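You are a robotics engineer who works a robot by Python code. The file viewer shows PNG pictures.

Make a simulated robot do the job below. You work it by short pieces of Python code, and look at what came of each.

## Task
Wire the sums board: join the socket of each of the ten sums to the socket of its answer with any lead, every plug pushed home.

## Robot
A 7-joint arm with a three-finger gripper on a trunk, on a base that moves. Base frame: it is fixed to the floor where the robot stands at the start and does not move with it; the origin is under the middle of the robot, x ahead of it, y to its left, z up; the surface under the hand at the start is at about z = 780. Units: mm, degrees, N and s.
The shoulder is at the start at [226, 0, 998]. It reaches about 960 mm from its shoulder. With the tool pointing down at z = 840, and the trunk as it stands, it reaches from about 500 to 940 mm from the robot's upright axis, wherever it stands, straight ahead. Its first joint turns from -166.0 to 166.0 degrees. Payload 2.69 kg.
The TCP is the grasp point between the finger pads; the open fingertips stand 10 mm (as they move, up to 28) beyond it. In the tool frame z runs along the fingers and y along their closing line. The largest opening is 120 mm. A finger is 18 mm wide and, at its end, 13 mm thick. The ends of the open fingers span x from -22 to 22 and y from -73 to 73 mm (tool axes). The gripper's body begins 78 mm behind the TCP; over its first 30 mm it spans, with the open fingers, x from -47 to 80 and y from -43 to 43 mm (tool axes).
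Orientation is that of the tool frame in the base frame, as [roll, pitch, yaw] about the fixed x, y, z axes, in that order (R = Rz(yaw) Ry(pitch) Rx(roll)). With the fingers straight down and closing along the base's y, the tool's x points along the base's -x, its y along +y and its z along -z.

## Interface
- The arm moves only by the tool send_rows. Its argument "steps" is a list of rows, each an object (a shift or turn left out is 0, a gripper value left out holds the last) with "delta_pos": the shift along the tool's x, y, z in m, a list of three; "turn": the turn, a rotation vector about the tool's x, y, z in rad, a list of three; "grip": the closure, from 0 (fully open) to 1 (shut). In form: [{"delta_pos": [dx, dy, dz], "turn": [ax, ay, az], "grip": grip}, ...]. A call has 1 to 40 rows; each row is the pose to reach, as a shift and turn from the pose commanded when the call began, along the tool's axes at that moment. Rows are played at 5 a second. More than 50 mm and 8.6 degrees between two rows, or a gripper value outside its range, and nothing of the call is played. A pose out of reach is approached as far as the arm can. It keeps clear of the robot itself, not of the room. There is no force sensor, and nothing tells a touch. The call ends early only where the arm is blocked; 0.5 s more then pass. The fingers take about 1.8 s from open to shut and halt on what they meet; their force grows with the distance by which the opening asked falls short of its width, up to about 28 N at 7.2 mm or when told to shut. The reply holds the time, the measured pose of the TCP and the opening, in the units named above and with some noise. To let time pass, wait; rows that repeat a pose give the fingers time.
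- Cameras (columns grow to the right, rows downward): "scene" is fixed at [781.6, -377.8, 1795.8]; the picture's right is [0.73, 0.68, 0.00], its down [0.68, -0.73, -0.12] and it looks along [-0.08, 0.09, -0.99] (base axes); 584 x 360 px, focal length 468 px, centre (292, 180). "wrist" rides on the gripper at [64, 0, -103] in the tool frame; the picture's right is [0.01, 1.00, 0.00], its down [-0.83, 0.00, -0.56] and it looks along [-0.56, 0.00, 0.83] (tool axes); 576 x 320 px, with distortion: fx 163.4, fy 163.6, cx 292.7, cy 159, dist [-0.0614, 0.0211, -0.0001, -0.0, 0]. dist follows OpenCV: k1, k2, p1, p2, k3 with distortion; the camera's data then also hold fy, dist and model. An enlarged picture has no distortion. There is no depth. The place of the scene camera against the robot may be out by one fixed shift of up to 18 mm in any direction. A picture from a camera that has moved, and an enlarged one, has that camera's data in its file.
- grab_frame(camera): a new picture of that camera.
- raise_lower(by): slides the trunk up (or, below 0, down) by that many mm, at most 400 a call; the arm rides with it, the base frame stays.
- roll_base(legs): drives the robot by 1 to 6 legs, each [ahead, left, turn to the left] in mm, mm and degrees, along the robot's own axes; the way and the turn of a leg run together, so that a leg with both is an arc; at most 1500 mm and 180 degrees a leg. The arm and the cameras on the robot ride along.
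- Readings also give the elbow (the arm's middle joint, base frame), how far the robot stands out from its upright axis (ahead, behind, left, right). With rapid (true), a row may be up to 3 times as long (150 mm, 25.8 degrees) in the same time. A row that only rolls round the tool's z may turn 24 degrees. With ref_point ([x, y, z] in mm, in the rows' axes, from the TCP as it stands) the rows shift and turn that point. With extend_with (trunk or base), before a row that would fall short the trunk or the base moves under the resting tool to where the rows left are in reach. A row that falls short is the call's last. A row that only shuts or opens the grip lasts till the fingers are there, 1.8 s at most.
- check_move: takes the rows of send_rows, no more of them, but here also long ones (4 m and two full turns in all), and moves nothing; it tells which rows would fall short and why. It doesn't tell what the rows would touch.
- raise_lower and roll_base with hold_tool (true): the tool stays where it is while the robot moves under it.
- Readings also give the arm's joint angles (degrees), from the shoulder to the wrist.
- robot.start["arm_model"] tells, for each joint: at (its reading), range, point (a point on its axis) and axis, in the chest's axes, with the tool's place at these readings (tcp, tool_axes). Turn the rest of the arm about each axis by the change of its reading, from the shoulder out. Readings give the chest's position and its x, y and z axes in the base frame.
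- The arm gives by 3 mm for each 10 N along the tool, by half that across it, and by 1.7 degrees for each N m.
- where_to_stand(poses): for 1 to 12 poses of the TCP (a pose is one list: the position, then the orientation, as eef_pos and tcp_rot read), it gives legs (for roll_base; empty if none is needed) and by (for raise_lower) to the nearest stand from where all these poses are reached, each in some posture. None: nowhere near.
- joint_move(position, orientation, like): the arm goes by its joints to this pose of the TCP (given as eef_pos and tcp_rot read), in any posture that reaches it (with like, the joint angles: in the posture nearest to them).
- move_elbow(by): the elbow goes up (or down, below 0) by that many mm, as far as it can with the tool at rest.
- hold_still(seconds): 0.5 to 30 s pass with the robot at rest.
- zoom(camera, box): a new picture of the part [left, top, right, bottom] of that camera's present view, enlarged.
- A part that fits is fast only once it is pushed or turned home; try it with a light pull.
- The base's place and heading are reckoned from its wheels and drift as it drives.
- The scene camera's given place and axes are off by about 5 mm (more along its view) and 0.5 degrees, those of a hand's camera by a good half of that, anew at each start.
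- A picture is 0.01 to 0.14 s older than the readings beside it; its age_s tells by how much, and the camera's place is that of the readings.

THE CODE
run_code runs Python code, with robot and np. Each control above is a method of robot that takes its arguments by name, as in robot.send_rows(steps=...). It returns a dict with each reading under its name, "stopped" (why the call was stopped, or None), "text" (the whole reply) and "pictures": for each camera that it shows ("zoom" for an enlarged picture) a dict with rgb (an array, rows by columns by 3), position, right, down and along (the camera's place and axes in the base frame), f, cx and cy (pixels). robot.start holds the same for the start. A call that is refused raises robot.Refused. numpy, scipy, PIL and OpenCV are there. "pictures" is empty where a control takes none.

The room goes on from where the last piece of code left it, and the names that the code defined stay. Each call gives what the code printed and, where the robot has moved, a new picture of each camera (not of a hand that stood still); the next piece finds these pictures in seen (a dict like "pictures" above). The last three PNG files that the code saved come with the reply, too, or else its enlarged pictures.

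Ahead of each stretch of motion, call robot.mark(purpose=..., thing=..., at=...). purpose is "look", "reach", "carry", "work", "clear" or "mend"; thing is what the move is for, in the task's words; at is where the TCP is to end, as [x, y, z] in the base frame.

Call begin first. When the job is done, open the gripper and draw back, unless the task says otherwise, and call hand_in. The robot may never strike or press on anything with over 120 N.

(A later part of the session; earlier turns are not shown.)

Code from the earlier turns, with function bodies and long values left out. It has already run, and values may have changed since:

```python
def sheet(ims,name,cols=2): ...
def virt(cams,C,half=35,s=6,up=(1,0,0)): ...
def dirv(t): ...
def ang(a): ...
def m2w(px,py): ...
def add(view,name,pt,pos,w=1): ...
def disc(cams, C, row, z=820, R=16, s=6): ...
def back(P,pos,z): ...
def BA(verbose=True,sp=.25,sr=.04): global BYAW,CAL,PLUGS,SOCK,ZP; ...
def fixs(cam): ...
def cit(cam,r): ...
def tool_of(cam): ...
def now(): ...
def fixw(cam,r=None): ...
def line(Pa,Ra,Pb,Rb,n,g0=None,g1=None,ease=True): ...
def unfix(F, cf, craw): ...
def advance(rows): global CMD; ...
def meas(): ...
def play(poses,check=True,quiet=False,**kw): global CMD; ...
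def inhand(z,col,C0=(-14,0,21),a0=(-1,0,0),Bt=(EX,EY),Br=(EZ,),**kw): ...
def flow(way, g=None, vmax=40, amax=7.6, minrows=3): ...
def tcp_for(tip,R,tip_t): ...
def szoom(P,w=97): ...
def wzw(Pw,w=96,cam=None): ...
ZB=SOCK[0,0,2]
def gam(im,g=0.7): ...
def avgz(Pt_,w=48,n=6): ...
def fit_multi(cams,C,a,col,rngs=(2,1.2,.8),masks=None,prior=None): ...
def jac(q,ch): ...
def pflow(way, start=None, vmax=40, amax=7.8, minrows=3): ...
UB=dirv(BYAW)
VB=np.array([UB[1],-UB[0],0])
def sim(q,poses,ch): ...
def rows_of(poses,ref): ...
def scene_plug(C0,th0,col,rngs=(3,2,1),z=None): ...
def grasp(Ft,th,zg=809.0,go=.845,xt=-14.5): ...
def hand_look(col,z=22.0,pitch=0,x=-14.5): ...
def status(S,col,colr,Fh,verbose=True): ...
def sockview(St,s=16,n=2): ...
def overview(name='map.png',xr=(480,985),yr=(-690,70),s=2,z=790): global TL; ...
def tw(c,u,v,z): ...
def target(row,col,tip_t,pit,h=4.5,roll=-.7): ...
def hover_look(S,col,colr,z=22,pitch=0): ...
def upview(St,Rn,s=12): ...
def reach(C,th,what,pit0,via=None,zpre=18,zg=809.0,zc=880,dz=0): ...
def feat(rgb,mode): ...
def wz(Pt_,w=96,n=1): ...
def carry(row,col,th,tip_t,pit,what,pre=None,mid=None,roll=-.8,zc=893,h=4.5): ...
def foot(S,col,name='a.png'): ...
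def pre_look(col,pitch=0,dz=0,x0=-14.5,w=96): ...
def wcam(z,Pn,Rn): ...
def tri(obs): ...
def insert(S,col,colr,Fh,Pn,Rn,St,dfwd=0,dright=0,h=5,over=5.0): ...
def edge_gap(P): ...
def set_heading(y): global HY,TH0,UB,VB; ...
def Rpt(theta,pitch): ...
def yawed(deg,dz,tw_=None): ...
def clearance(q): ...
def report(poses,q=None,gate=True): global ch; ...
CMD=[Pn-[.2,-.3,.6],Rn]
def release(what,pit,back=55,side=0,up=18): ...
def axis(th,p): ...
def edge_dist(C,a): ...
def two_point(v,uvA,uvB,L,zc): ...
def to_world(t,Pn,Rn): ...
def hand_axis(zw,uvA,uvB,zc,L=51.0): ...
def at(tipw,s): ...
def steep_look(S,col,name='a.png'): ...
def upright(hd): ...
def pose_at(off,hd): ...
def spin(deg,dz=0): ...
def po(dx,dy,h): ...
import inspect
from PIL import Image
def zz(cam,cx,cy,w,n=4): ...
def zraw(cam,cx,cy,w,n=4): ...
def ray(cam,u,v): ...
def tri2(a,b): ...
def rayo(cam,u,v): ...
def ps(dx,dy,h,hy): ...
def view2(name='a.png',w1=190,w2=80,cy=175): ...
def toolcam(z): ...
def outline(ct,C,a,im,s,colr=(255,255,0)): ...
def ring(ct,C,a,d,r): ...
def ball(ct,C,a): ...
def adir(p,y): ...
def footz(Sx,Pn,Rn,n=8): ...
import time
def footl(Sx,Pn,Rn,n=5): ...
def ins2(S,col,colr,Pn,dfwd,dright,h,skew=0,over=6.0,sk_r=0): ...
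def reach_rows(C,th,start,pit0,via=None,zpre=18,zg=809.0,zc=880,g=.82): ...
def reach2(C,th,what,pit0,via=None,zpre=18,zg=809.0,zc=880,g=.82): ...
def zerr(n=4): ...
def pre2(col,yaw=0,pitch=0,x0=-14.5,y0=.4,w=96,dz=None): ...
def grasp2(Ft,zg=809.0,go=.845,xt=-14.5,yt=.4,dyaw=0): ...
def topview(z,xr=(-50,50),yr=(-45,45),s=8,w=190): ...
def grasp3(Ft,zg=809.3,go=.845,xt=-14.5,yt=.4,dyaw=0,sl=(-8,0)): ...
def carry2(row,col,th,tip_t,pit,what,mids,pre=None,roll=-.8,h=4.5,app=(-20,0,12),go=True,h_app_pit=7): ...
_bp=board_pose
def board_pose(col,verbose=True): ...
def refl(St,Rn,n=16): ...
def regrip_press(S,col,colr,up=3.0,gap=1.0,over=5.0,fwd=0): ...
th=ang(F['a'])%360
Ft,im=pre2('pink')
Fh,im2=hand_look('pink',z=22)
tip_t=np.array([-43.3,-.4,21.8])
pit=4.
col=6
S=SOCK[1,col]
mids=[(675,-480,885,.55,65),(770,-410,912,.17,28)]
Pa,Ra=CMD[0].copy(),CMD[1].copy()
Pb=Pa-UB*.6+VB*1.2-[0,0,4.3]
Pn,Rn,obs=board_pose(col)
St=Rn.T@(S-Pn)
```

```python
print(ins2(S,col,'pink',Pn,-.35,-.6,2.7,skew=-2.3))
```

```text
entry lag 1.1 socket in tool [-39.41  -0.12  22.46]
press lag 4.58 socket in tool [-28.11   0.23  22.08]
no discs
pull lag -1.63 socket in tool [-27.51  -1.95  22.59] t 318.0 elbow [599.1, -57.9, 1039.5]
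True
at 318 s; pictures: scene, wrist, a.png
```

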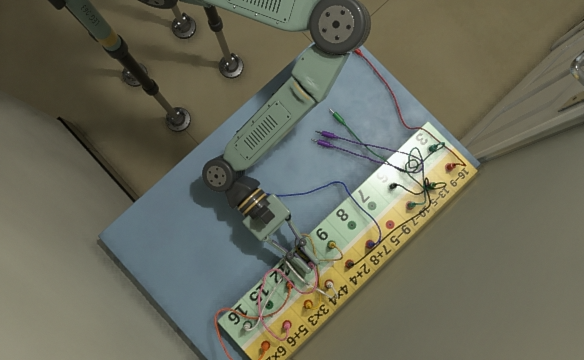

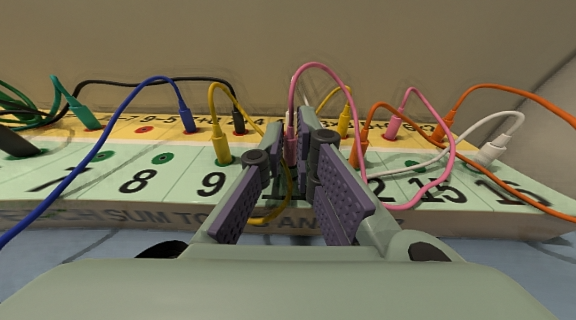

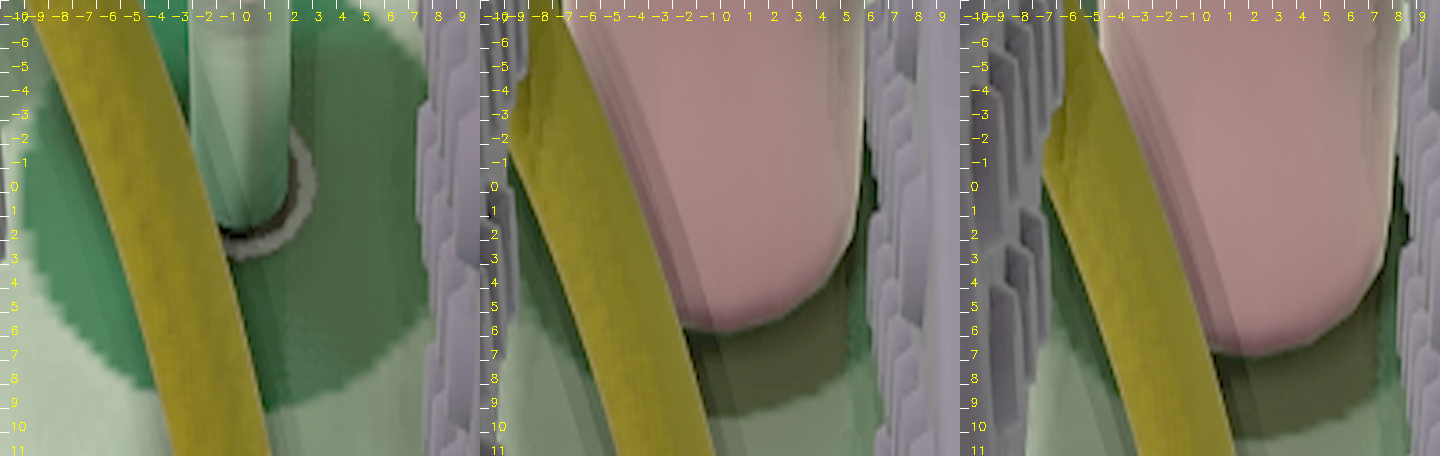

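```python
release('pink plug in 11',4,back=45,up=28)
th=218.; reach2((626,-381),th,'second blue plug',10,zc=890)
Ft,im=pre2('blue'); sheet([im,topview(Ft['C'][2]+1)],'a.png',2)
overview(xr=(740,950),yr=(-600,-290),s=4.5,z=826)
```

```text
rows 5 end q [-30. 104. 110. 134.  -9. -93.  65.] elbow [ 585.  -43. 1069.] elbow z 1041.0 1069.0 margins [134.  20.  29.  13. 155.  20. 107.] min|q6| 91.0 clear 84
t 319.8 cmd [ 784.25 -384.1   877.77] err [ 0.6  -0.43  0.14] rot err [ 0.05 -0.09  0.  ] w 21.8 q [-29.9, 104.6, 110.2, 133.9, -9.5, -93.5, 64.3] elbow [588.3, -44.8, 1070.6]
rows 13 end q [-34.  95.  82. 120. -98. -95.  56.] elbow [ 579.  -17. 1028.] elbow z 1028.0 1089.0 margins [127.  18.  41.  11.  65.  19.  94.] min|q6| 87.0 clear 159
t 322.8 cmd [ 637.43 -372.07  827.  ] err [ 1.01 -1.11 -1.35] rot err [ 0.27 -0.23  0.3 ] w 21.8 q [-34.2, 94.0, 81.8, 120.3, -97.3, -95.2, 55.1] elbow [580.3, -17.7, 1026.8]
err [ 0.84 -1.39 -1.79] in tool [-11.5   -1.59  38.  ] yaw 3.8 rms 0.35 r,L 5.71 25.43
at 323 s; pictures: scene, wrist, a.png, map.png
```

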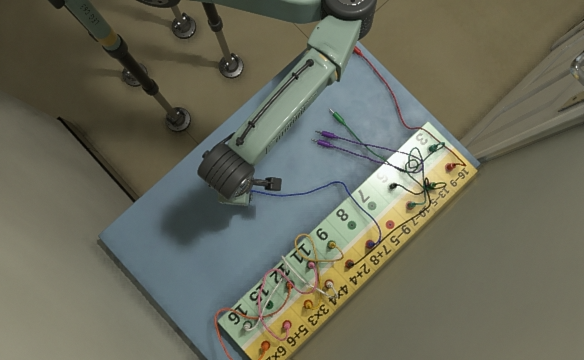

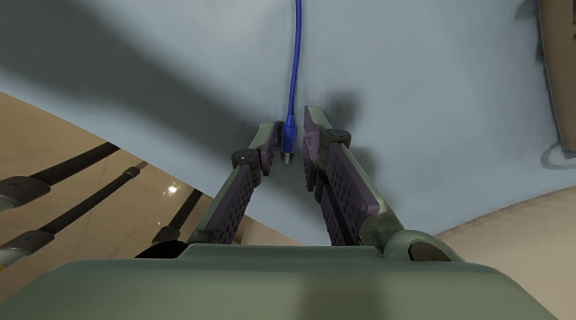

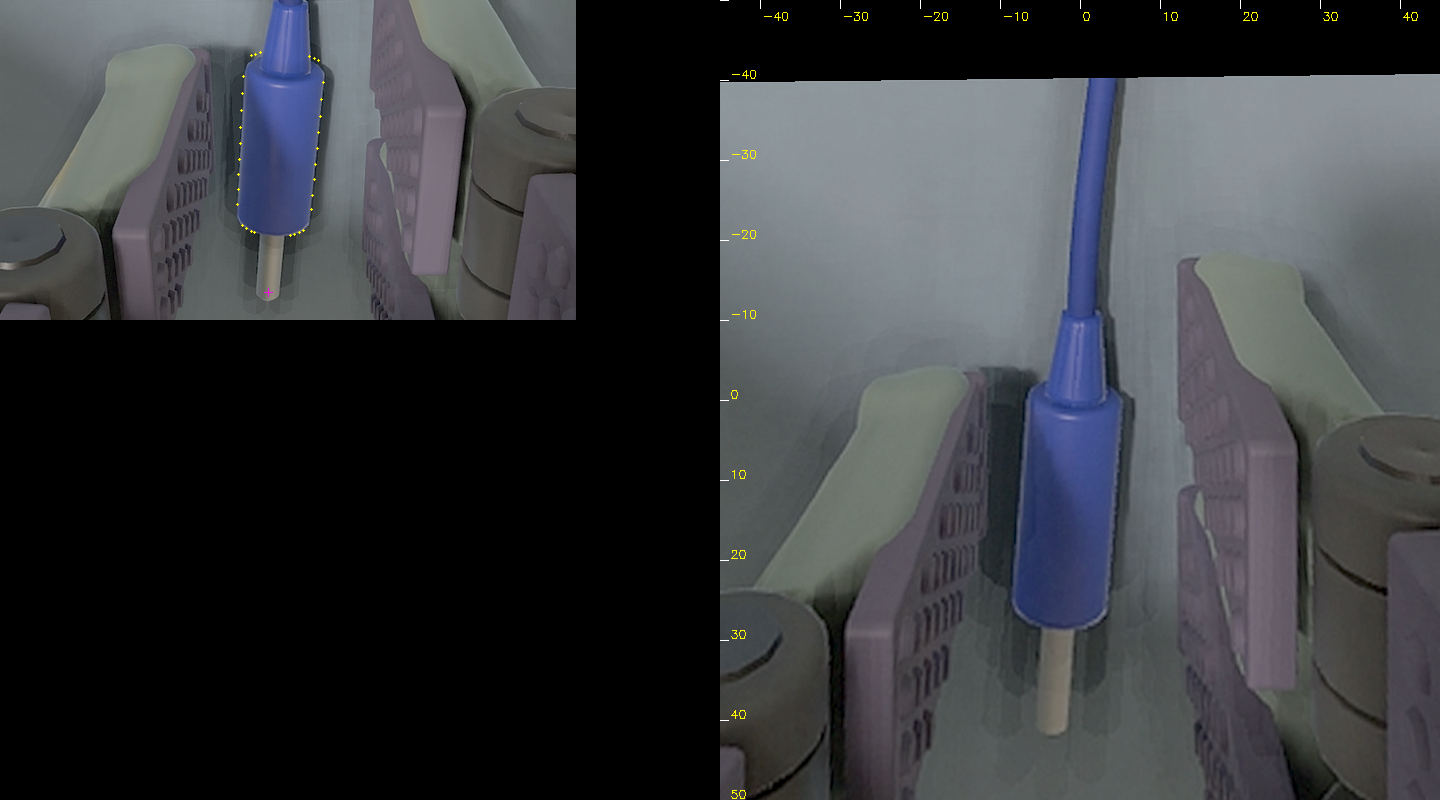

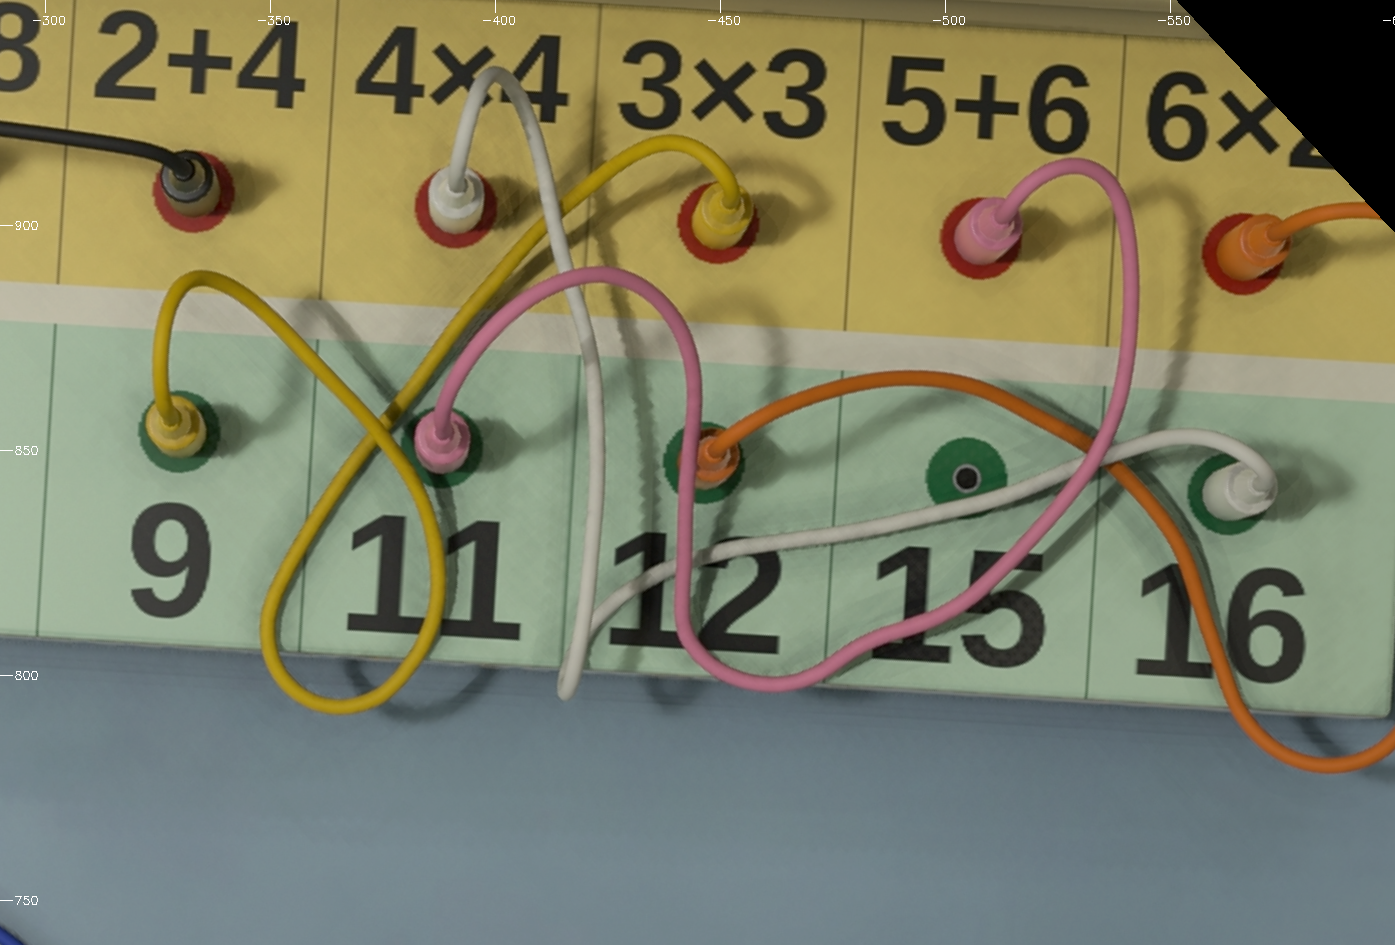

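```python
grasp2(Ft,810.0,xt=-15.3,yt=.4,dyaw=3.8); th=th-3.8
Fh,im2=hand_look('blue',z=22); sheet([im2],'a.png'); print(ang(-CMD[1][:,0])%360,th)
```

```text
t 324.5 cmd [ 639.82 -368.97  810.  ] err [ 1.49  0.2  -0.38] rot err [ 0.05 -0.03  0.08] w 12.0 q [-34.9, 93.4, 83.6, 120.4, -96.1, -93.8, 59.9] elbow [579.3, -12.6, 1015.2]
in hand [-16.16   0.2   22.  ] [-1.   -0.01  0.  ] rms 0.39 r,L 5.68 25.48
214.19999999999996 214.2
at 325 s; pictures: scene, wrist, a.png
```

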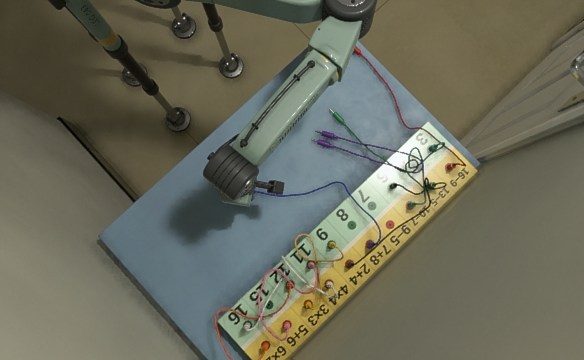

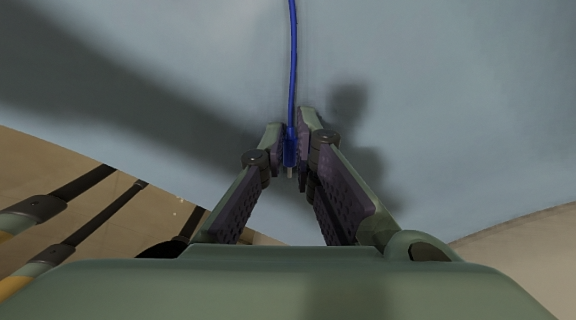

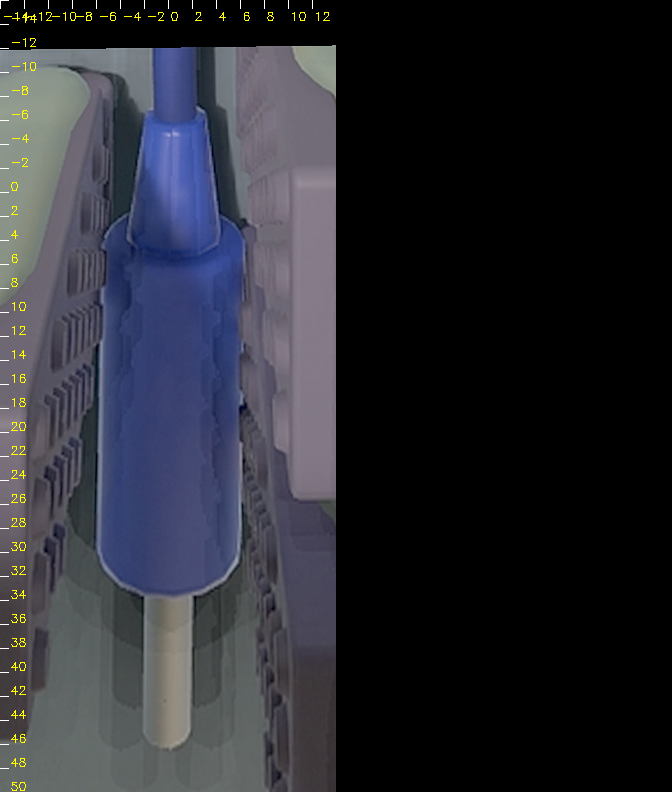

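```python
tip_t=np.array([-44.1,0.,22.0]); pit=3.; col=8; S=SOCK[1,col]
mids=[(705,-425,890,.5,62),(778,-490,915,.15,25)]
carry2(1,col,th,tip_t-[0,0,2.5],pit,'blue plug to the socket of 15',mids,app=(1,0,34),roll=-.8,h=5,h_app_pit=3)
Pn,Rn,St,Fh=hover_look(S,col,'blue',z=22,pitch=0)
c=szoom(S+[-10,20,10],97); Image.fromarray(gam(c['rgb'])).resize((1168,720),Image.LANCZOS).save('c.png')
```

```text
rows 15 end q [ -7. 105. 119. 113. -11. -95.  57.] elbow [ 619. -181. 1071.] elbow z 1028.0 1114.0 margins [129.  13.  28.  24.  66.  19. 101.] min|q6| 89.0 clear 101
t 328.0 cmd [ 827.04 -503.73  870.63] err [ 0.76 -0.48  0.6 ] rot err [0.12 0.02 0.01] w 12.0 q [-7.7, 102.5, 116.5, 112.7, -8.7, -95.6, 59.7] elbow [621.0, -173.7, 1056.0]
discs [(1, 4)] res [0.01] tcp-cmd [0.25 0.39 1.49] sd [0.43 0.66 0.44] rot-cmd [0.15 0.01 0.03]
socket in tool [-50.59   0.46  19.63]
in hand [-16.33   0.3   22.  ] [-1.   -0.01  0.  ] rms 0.36 r,L 5.72 25.46
at 328 s; pictures: scene, wrist, a.png, c.png
```

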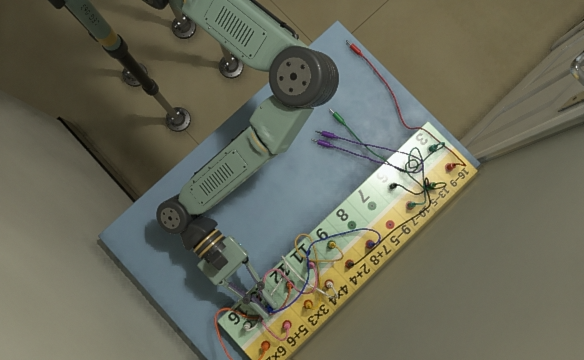

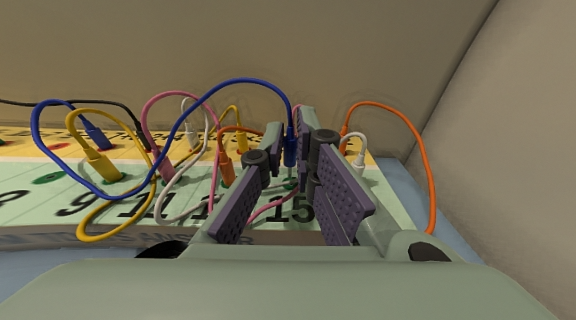

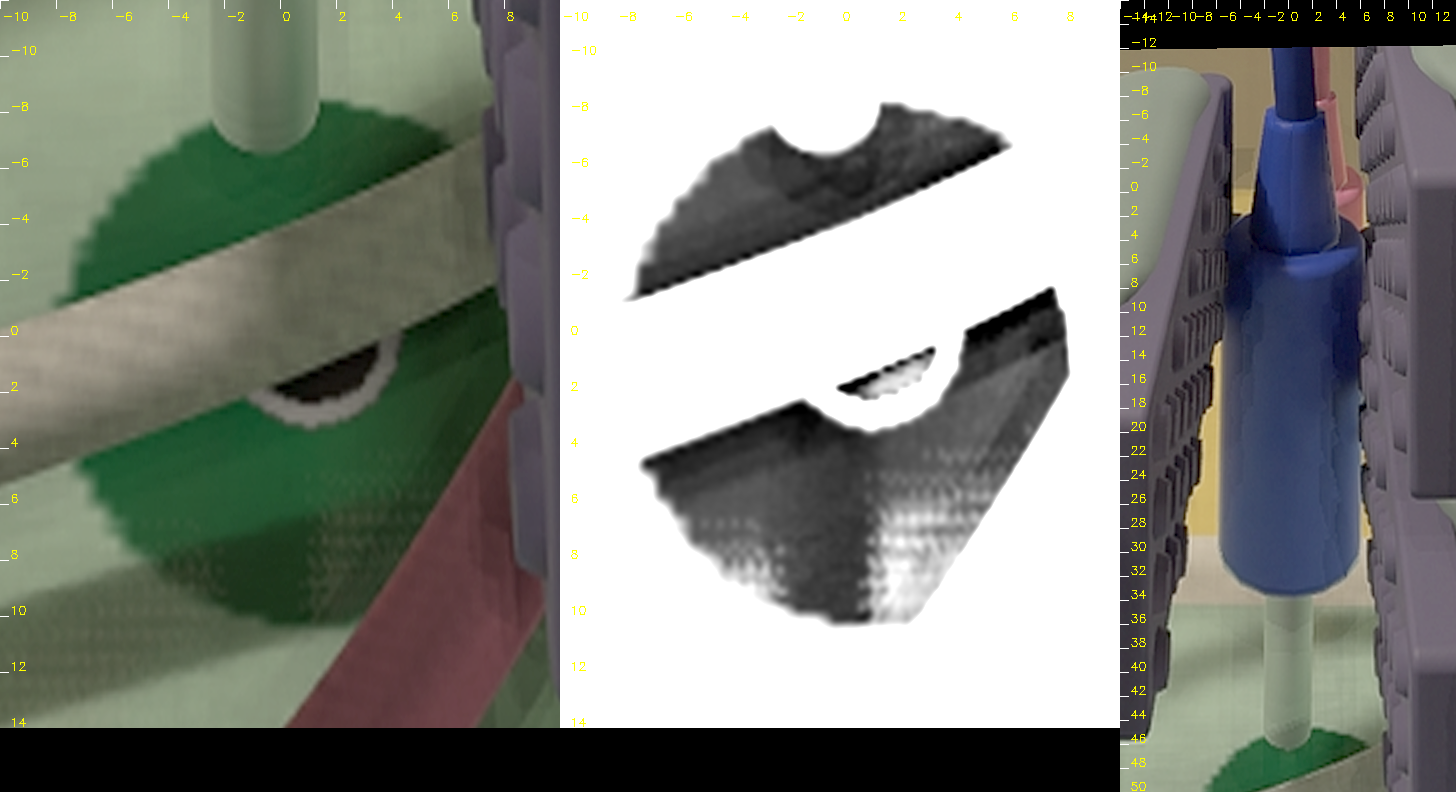

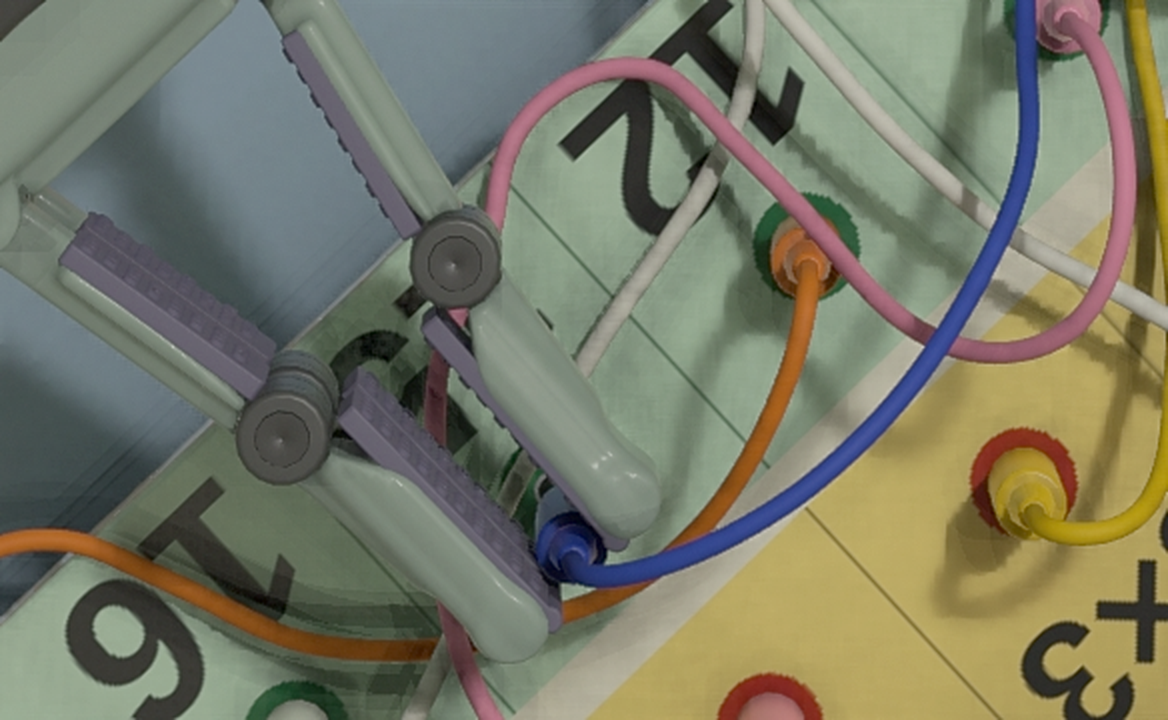

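```python
Pa,Ra=CMD[0].copy(),CMD[1].copy()
Pc=Pa-UB*2.3+VB*1.7-[0,0,3.6]
robot.mark(purpose='work',thing='comb the white lead off the socket of 15 with the blue pin',at=Pc.tolist())
w=[(Pa+VB*.5-[0,0,4.0],Ra),(Pc-UB*4+VB*1-[0,0,.8],Ra),(Pc-UB*11.5+VB*3-[0,0,.8],Ra)]
rows=flow(w,g=1,vmax=6); rows+=line(rows[-1][0],Ra,Pc,Ra,4,1,1)
report(rows); play(rows); time.sleep(.5)
Pn,Rn,St,Fh=hover_look(S,col,'blue',z=22,pitch=0)
Image.open('a.png').save('b.png'); refl(St,Rn,12)
```

```text
rows 9 end q [ -7. 102. 117. 113.  -8. -96.  59.] elbow [ 621. -176. 1055.] elbow z 1054.0 1055.0 margins [156.  22.  30.  33. 156.  17. 113.] min|q6| 96.0 clear 97
t 330.3 cmd [ 824.65 -505.29  867.03] err [ 0.13 -1.06 -0.13] rot err [ 0.03 -0.    0.14] w 12.0 q [-7.3, 101.8, 116.6, 112.6, -8.3, -96.1, 59.8] elbow [620.5, -174.8, 1051.9]
discs [(0, 4), (1, 8)] res [0.01 0.02] tcp-cmd [1.3  0.9  0.52] sd [0.23 0.18 0.25] rot-cmd [ 0.05 -0.02  0.13]
socket in tool [-45.96  -0.67  20.64]
in hand [-16.33   0.28  22.  ] [-1.   -0.01  0.  ] rms 0.39 r,L 5.73 25.4
at 330 s; pictures: scene, wrist, b.png, a.png
```

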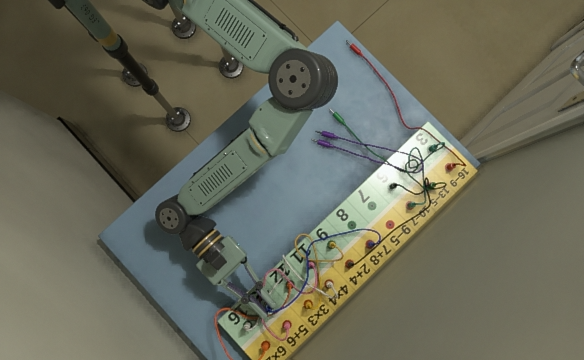

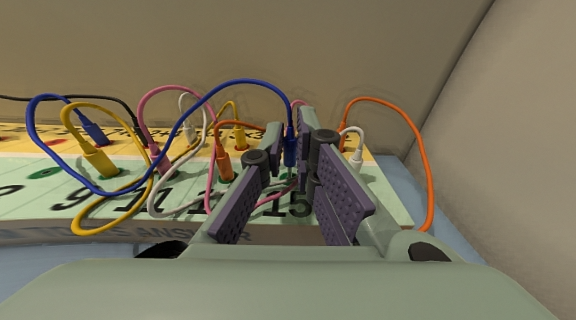

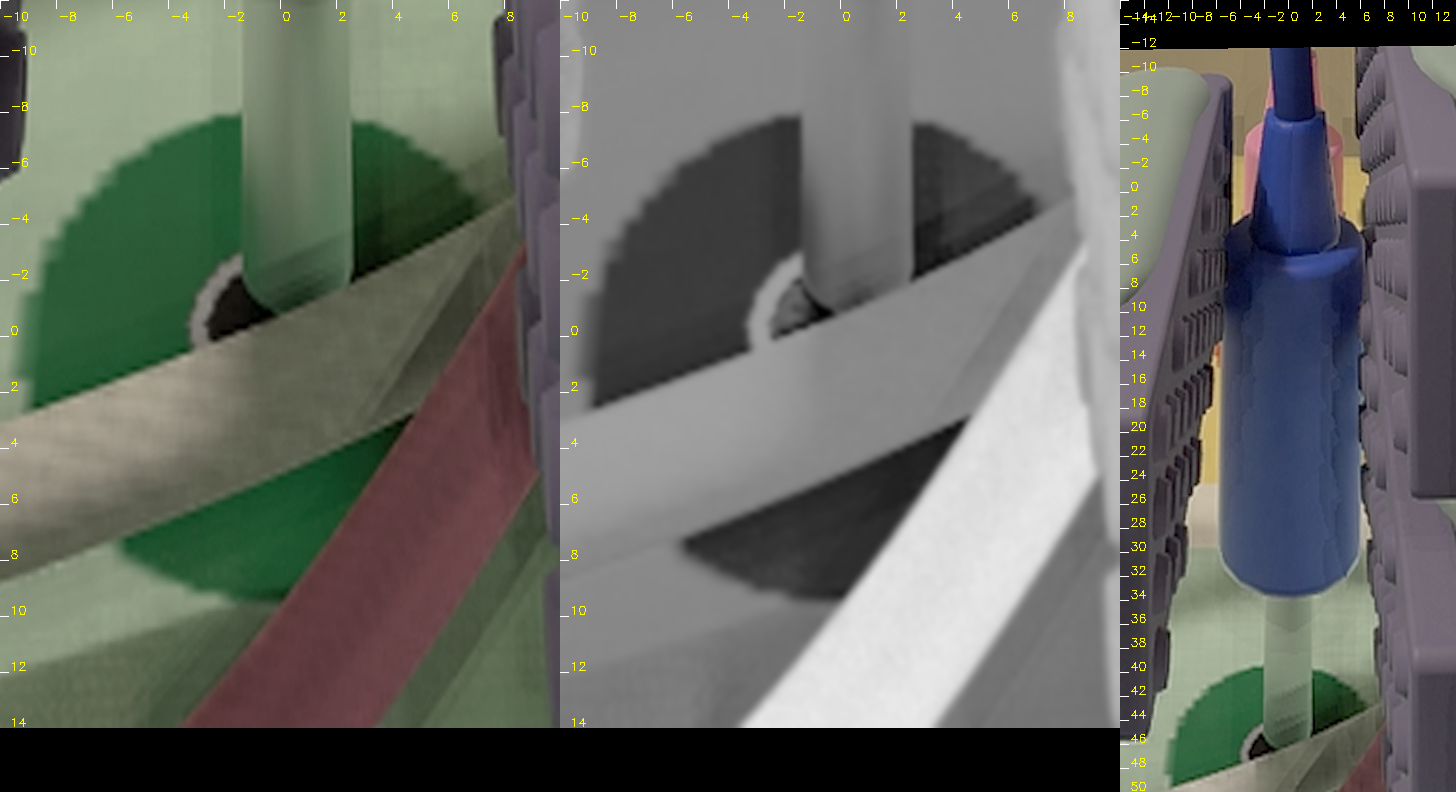

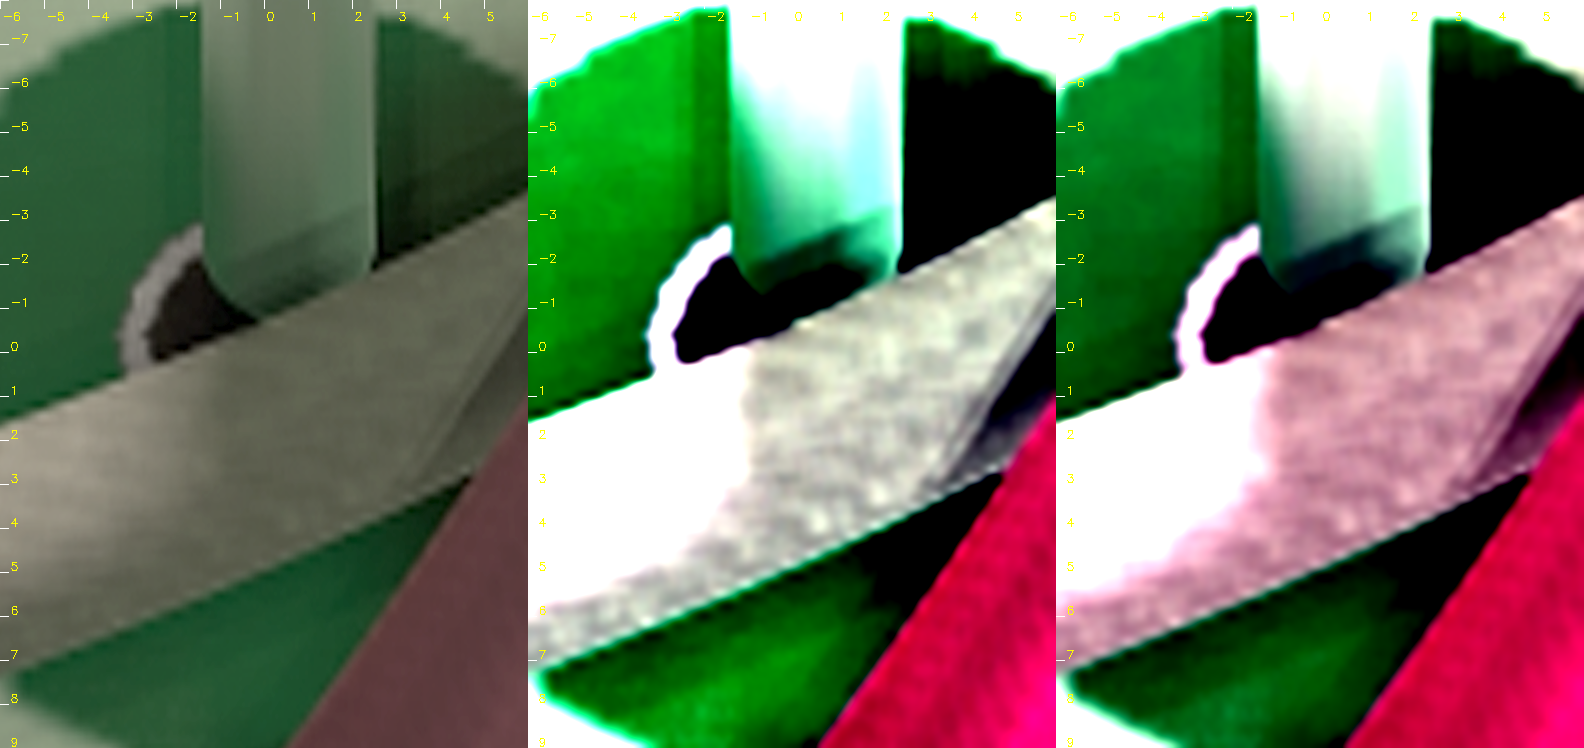

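```python
Pa,Ra=CMD[0].copy(),CMD[1].copy()
Pc=Pa-UB*1.2-VB*.55
rows=line(Pa,Ra,Pc-UB*18+VB*2,Ra,4,1,1); rows+=[rows[-1]]+line(rows[-1][0],Ra,Pc,Ra,4,1,1)
report(rows); play(rows); time.sleep(.5)
Pn,Rn,St,Fh=hover_look(S,col,'blue',z=22,pitch=0)
Image.open('a.png').save('b.png'); refl(St,Rn,12)
```

```text
rows 9 end q [ -8. 102. 117. 113.  -8. -96.  60.] elbow [ 621. -175. 1053.] elbow z 1053.0 1053.0 margins [156.  22.  30.  32. 156.  16. 112.] min|q6| 96.0 clear 98
t 332.4 cmd [ 823.48 -504.67  867.03] err [ 1.05 -0.75 -0.33] rot err [0.13 0.   0.22] w 12.0 q [-7.4, 102.6, 116.8, 113.0, -8.9, -96.1, 59.3] elbow [623.3, -175.8, 1056.8]
no discs
socket in tool [-45.03  -0.48  21.91]
in hand [-16.44   0.3   22.  ] [-1.   -0.02  0.  ] rms 0.38 r,L 5.71 25.37
at 332 s; pictures: scene, wrist, b.png, a.png
```

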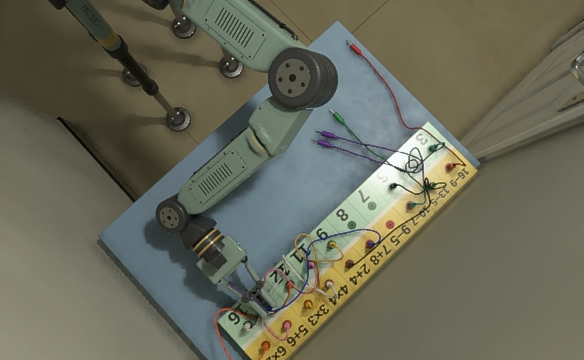

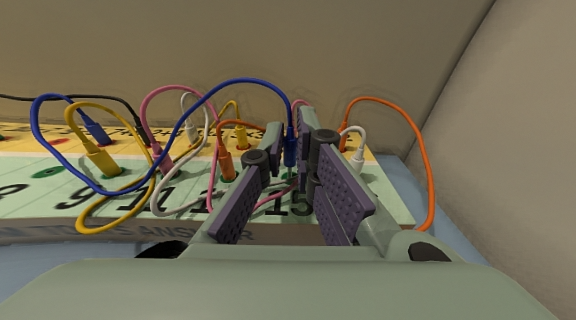

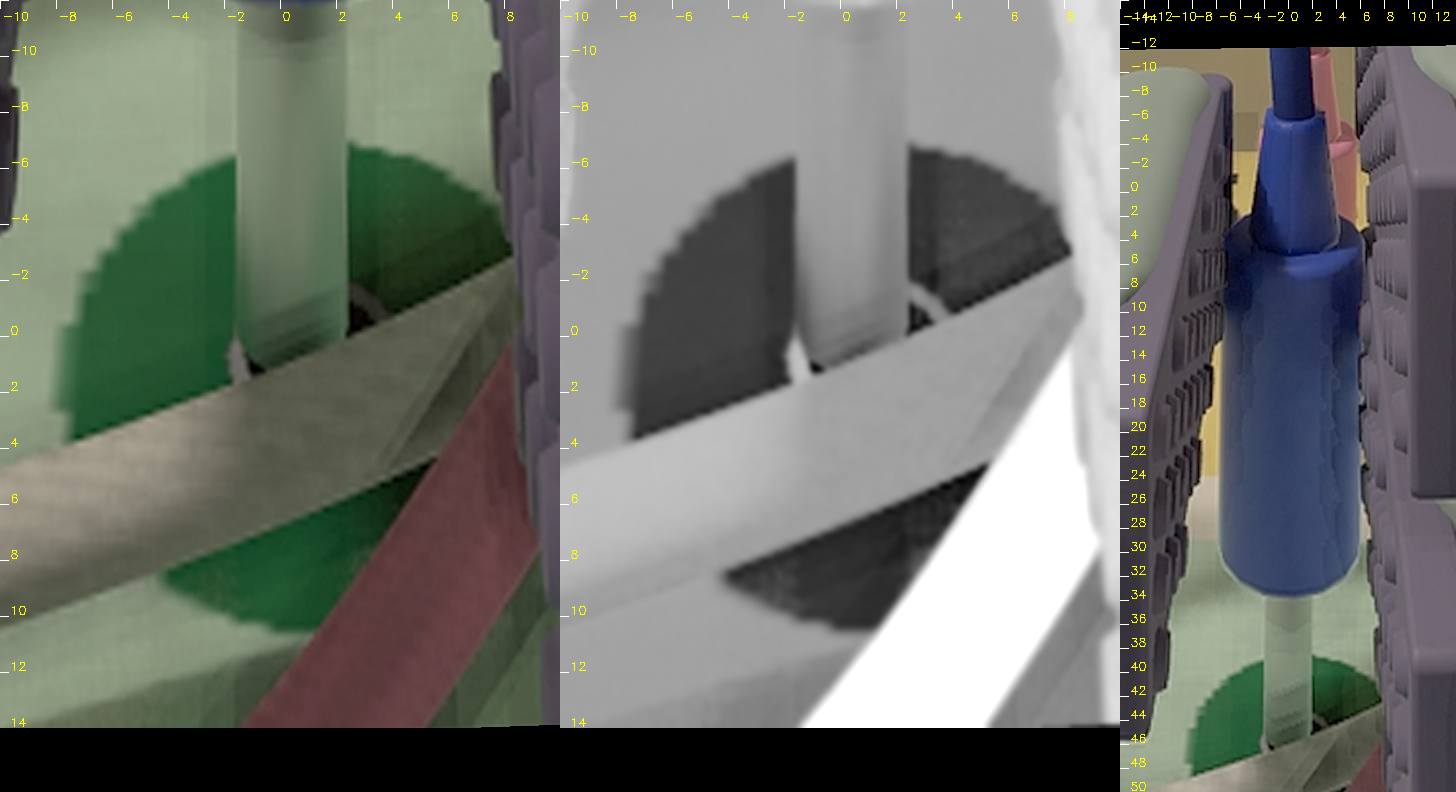

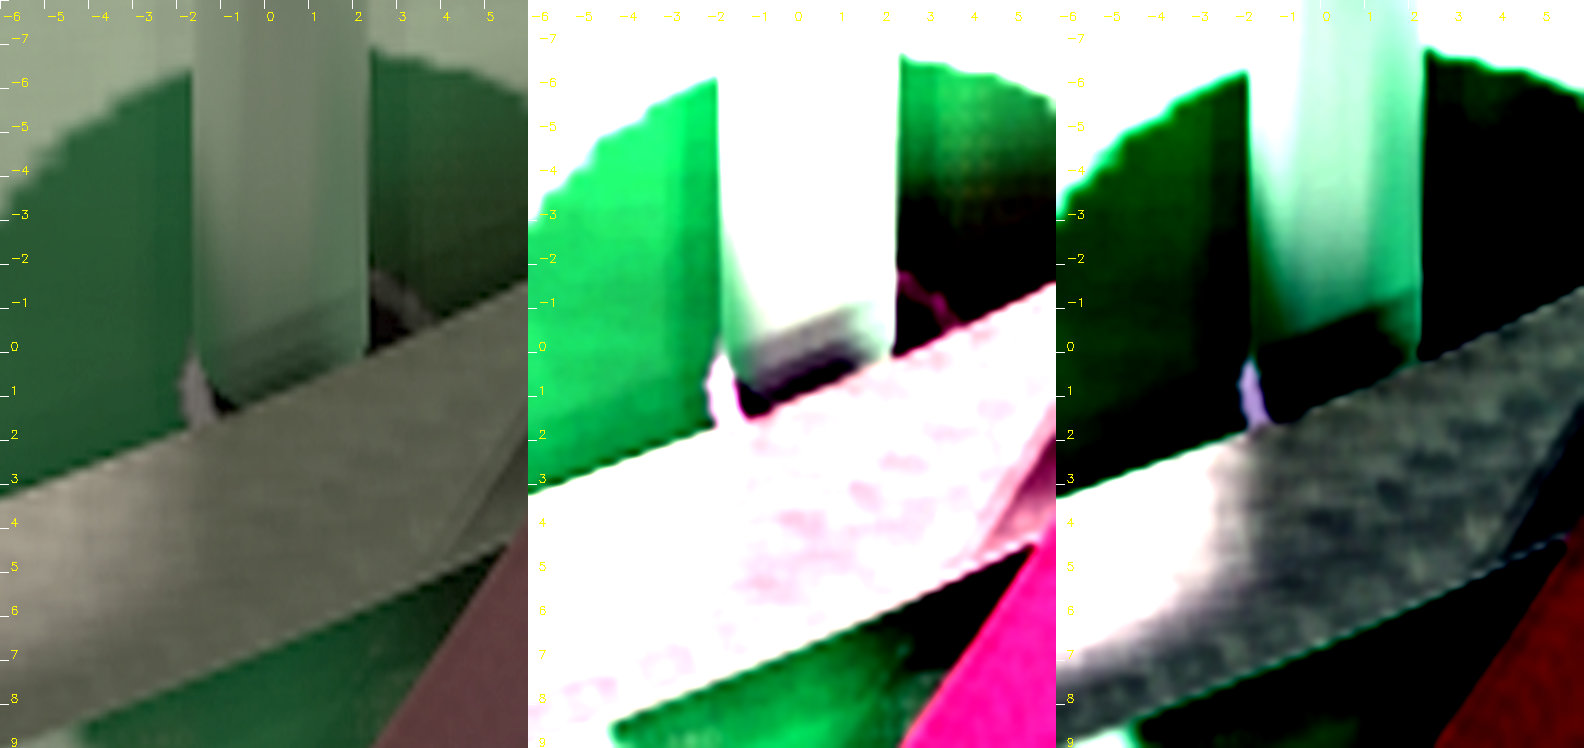

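```python
Pa,Ra=CMD[0].copy(),CMD[1].copy()
Pc=Pa-UB*.3+VB*.8+[0,0,1.2]
w=[(Pa-VB*15-UB*1+[0,0,.3],Ra),(Pa-VB*26-UB*8,Ra),(Pa-VB*25-UB*31,Ra)]
rows=flow(w,g=1,vmax=9); P1=rows[-1][0]
rows+=line(P1,Ra,Pc,Ra,6,1,1)
report(rows); play(rows); time.sleep(.5)
Pn,Rn,St,Fh=hover_look(S,col,'blue',z=22,pitch=0)
Image.open('a.png').save('b.png'); refl(St,Rn,12)
```

```text
rows 14 end q [ -7. 103. 117. 113.  -9. -96.  59.] elbow [ 621. -176. 1055.] elbow z 1055.0 1061.0 margins [153.  20.  30.  26. 155.  15. 113.] min|q6| 96.0 clear 98
t 335.6 cmd [ 823.13 -505.45  868.23] err [ 1.82 -1.19  0.15] rot err [ 0.13 -0.04  0.08] w 12.0 q [-7.1, 102.4, 116.8, 112.8, -8.8, -96.2, 59.4] elbow [619.9, -176.9, 1058.3]
no discs
socket in tool [-47.8   -2.29  21.88]
in hand [-16.37   0.29  22.  ] [-1.   -0.01  0.  ] rms 0.39 r,L 5.71 25.39
at 336 s; pictures: scene, wrist, b.png, a.png
```

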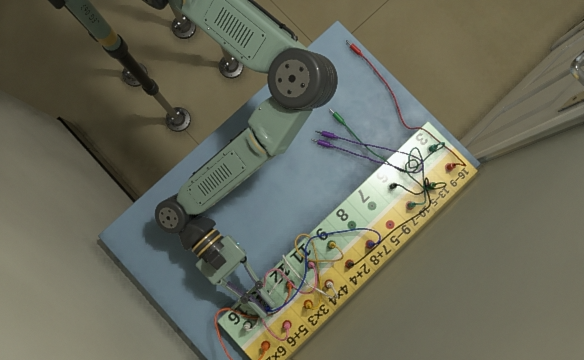

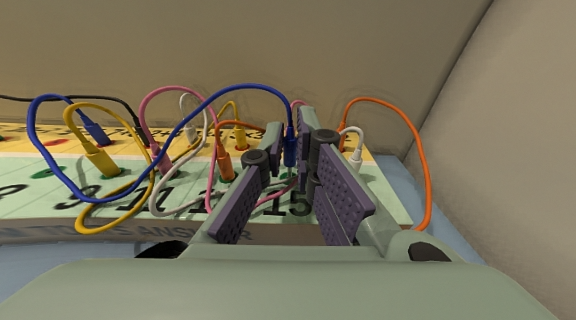

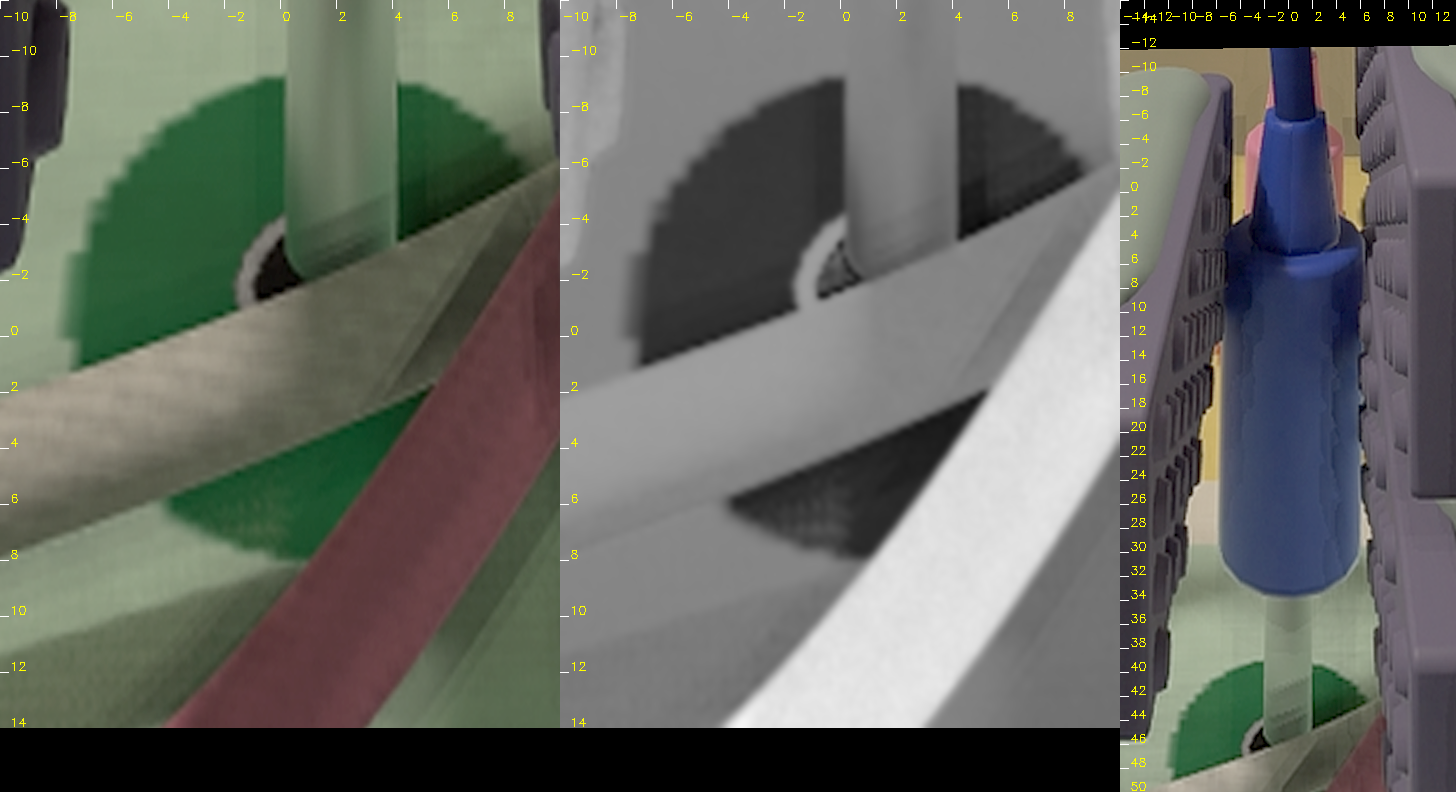

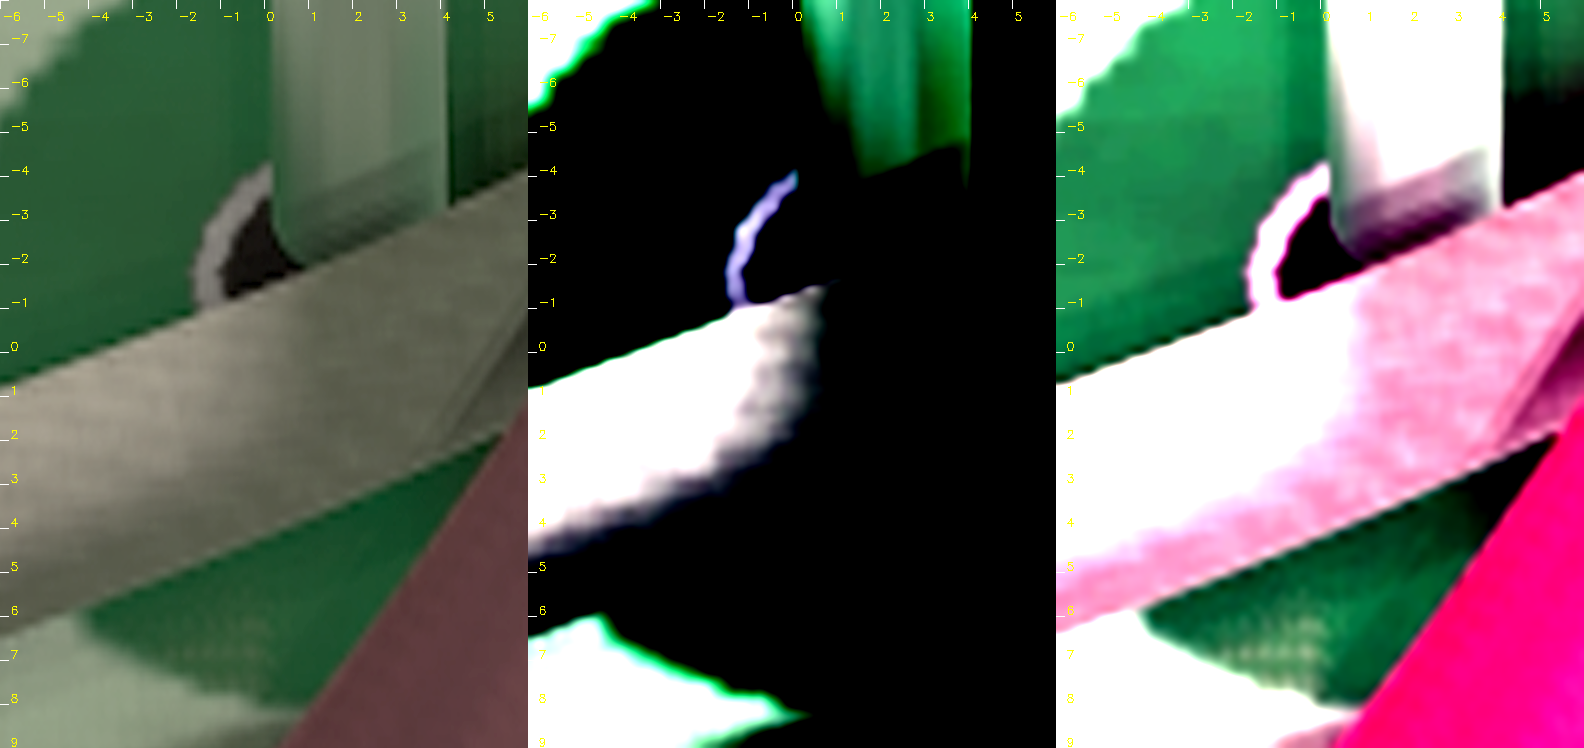

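```python
cam=robot.grab_frame(camera='wrist')['pictures']['wrist']; cf=fixw(cam); ims=[]
for row,c_ in [(1,8),(1,4),(0,3),(1,3),(0,4),(1,9),(1,7),(0,7),(1,5),(0,9)]:
    z=wzw(SOCK[row,c_],96,cam)
    if z is None: print(row,c_,None); continue
    d=disc([z],SOCK[row,c_],row,z=ZB); print(row,c_,None if not d else (d[0]-SOCK[row,c_],d[1],d[2] if np.isscalar(d[2]) else '',d[3]))
    ims.append(gam(virt([z],SOCK[row,c_],14,10)['rgb']))
sheet(ims,'a.png',5)
```

```text
1 8 (array([1.  , 2.03, 0.  ]), np.float64(9.384464543563373), np.float64(0.8535545385877104), np.float64(0.3055555555555556))
1 4 (array([ 1.23, -1.36,  0.  ]), np.float64(9.24676213129667), np.float64(0.05857952286222101), np.float64(0.7777777777777778))
0 3 (array([ 1.97, -0.55,  0.  ]), np.float64(9.300842770732086), np.float64(0.05003984139770257), np.float64(0.8611111111111112))
1 3 None
0 4 (array([ 1.94, -1.14,  0.  ]), np.float64(9.269535575407316), np.float64(0.13597620656014087), np.float64(0.6666666666666666))
1 9 (array([ 0.87, -2.25,  0.  ]), np.float64(9.394923032000502), np.float64(1.3193925246896279), np.float64(0.19444444444444445))
1 7 (array([ 0.85, -2.66,  0.  ]), np.float64(9.231837398587565), np.float64(0.20102450296361507), np.float64(0.5277777777777778))
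0 7 (array([ 1.42, -2.61,  0.  ]), np.float64(9.301033504525341), np.float64(0.1041306957156305), np.float64(0.75))
1 5 (array([ 1.1 , -1.95,  0.  ]), np.float64(9.259148597981705), np.float64(0.09959279158345247), np.float64(0.7777777777777778))
0 9 (array([-1.22, -1.28,  0.  ]), np.float64(9.743627766700211), np.float64(0.6949025677086764), np.float64(0.25))
at 336 s; pictures: a.png
```

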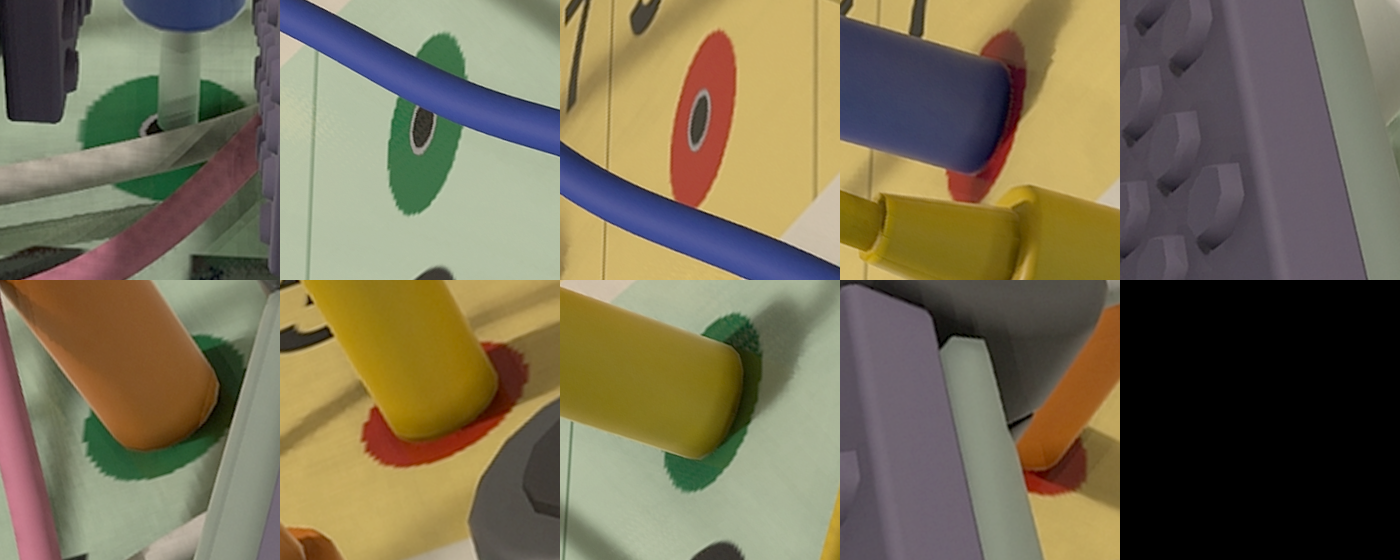

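```python
s_=inspect.getsource(_bp).replace("range(max(0,col-4),min(10,col+5))","range(max(0,col-5),min(10,col+6))").replace("d[3]>(.6 if c==col else .78) and abs(d[1]-9.2)<.45","d[3]>.52 and abs(d[1]-9.25)<(.45 if d[3]>.78 else .15)").replace("def board_pose","def _bp")
exec(s_,globals())
for i in range(3):
    Pn,Rn,obs=board_pose(col); St=Rn.T@(S-Pn); print(St)
refl(St,Rn,6)
```

```text
discs [(0, 3), (0, 4), (0, 7), (1, 4), (1, 5), (1, 6), (1, 7)] res [0.05 0.08 0.05 0.05 0.04 0.11 0.05] tcp-cmd [1.26 0.97 0.21] sd [0.18 0.1  0.19] rot-cmd [0.06 0.03 0.1 ]
[-46.74  -0.87  22.27]
discs [(0, 3), (0, 4), (0, 7), (1, 4), (1, 5), (1, 6), (1, 7)] res [0.05 0.09 0.05 0.04 0.04 0.12 0.08] tcp-cmd [1.3  0.95 0.19] sd [0.19 0.1  0.19] rot-cmd [0.07 0.03 0.11]
[-46.73  -0.87  22.22]
discs [(0, 3), (0, 4), (0, 7), (1, 4), (1, 5), (1, 6), (1, 7)] res [0.04 0.08 0.06 0.02 0.05 0.12 0.08] tcp-cmd [1.29 0.95 0.2 ] sd [0.19 0.1  0.19] rot-cmd [0.07 0.04 0.1 ]
[-46.73  -0.88  22.25]
at 336 s; pictures: a.png
```

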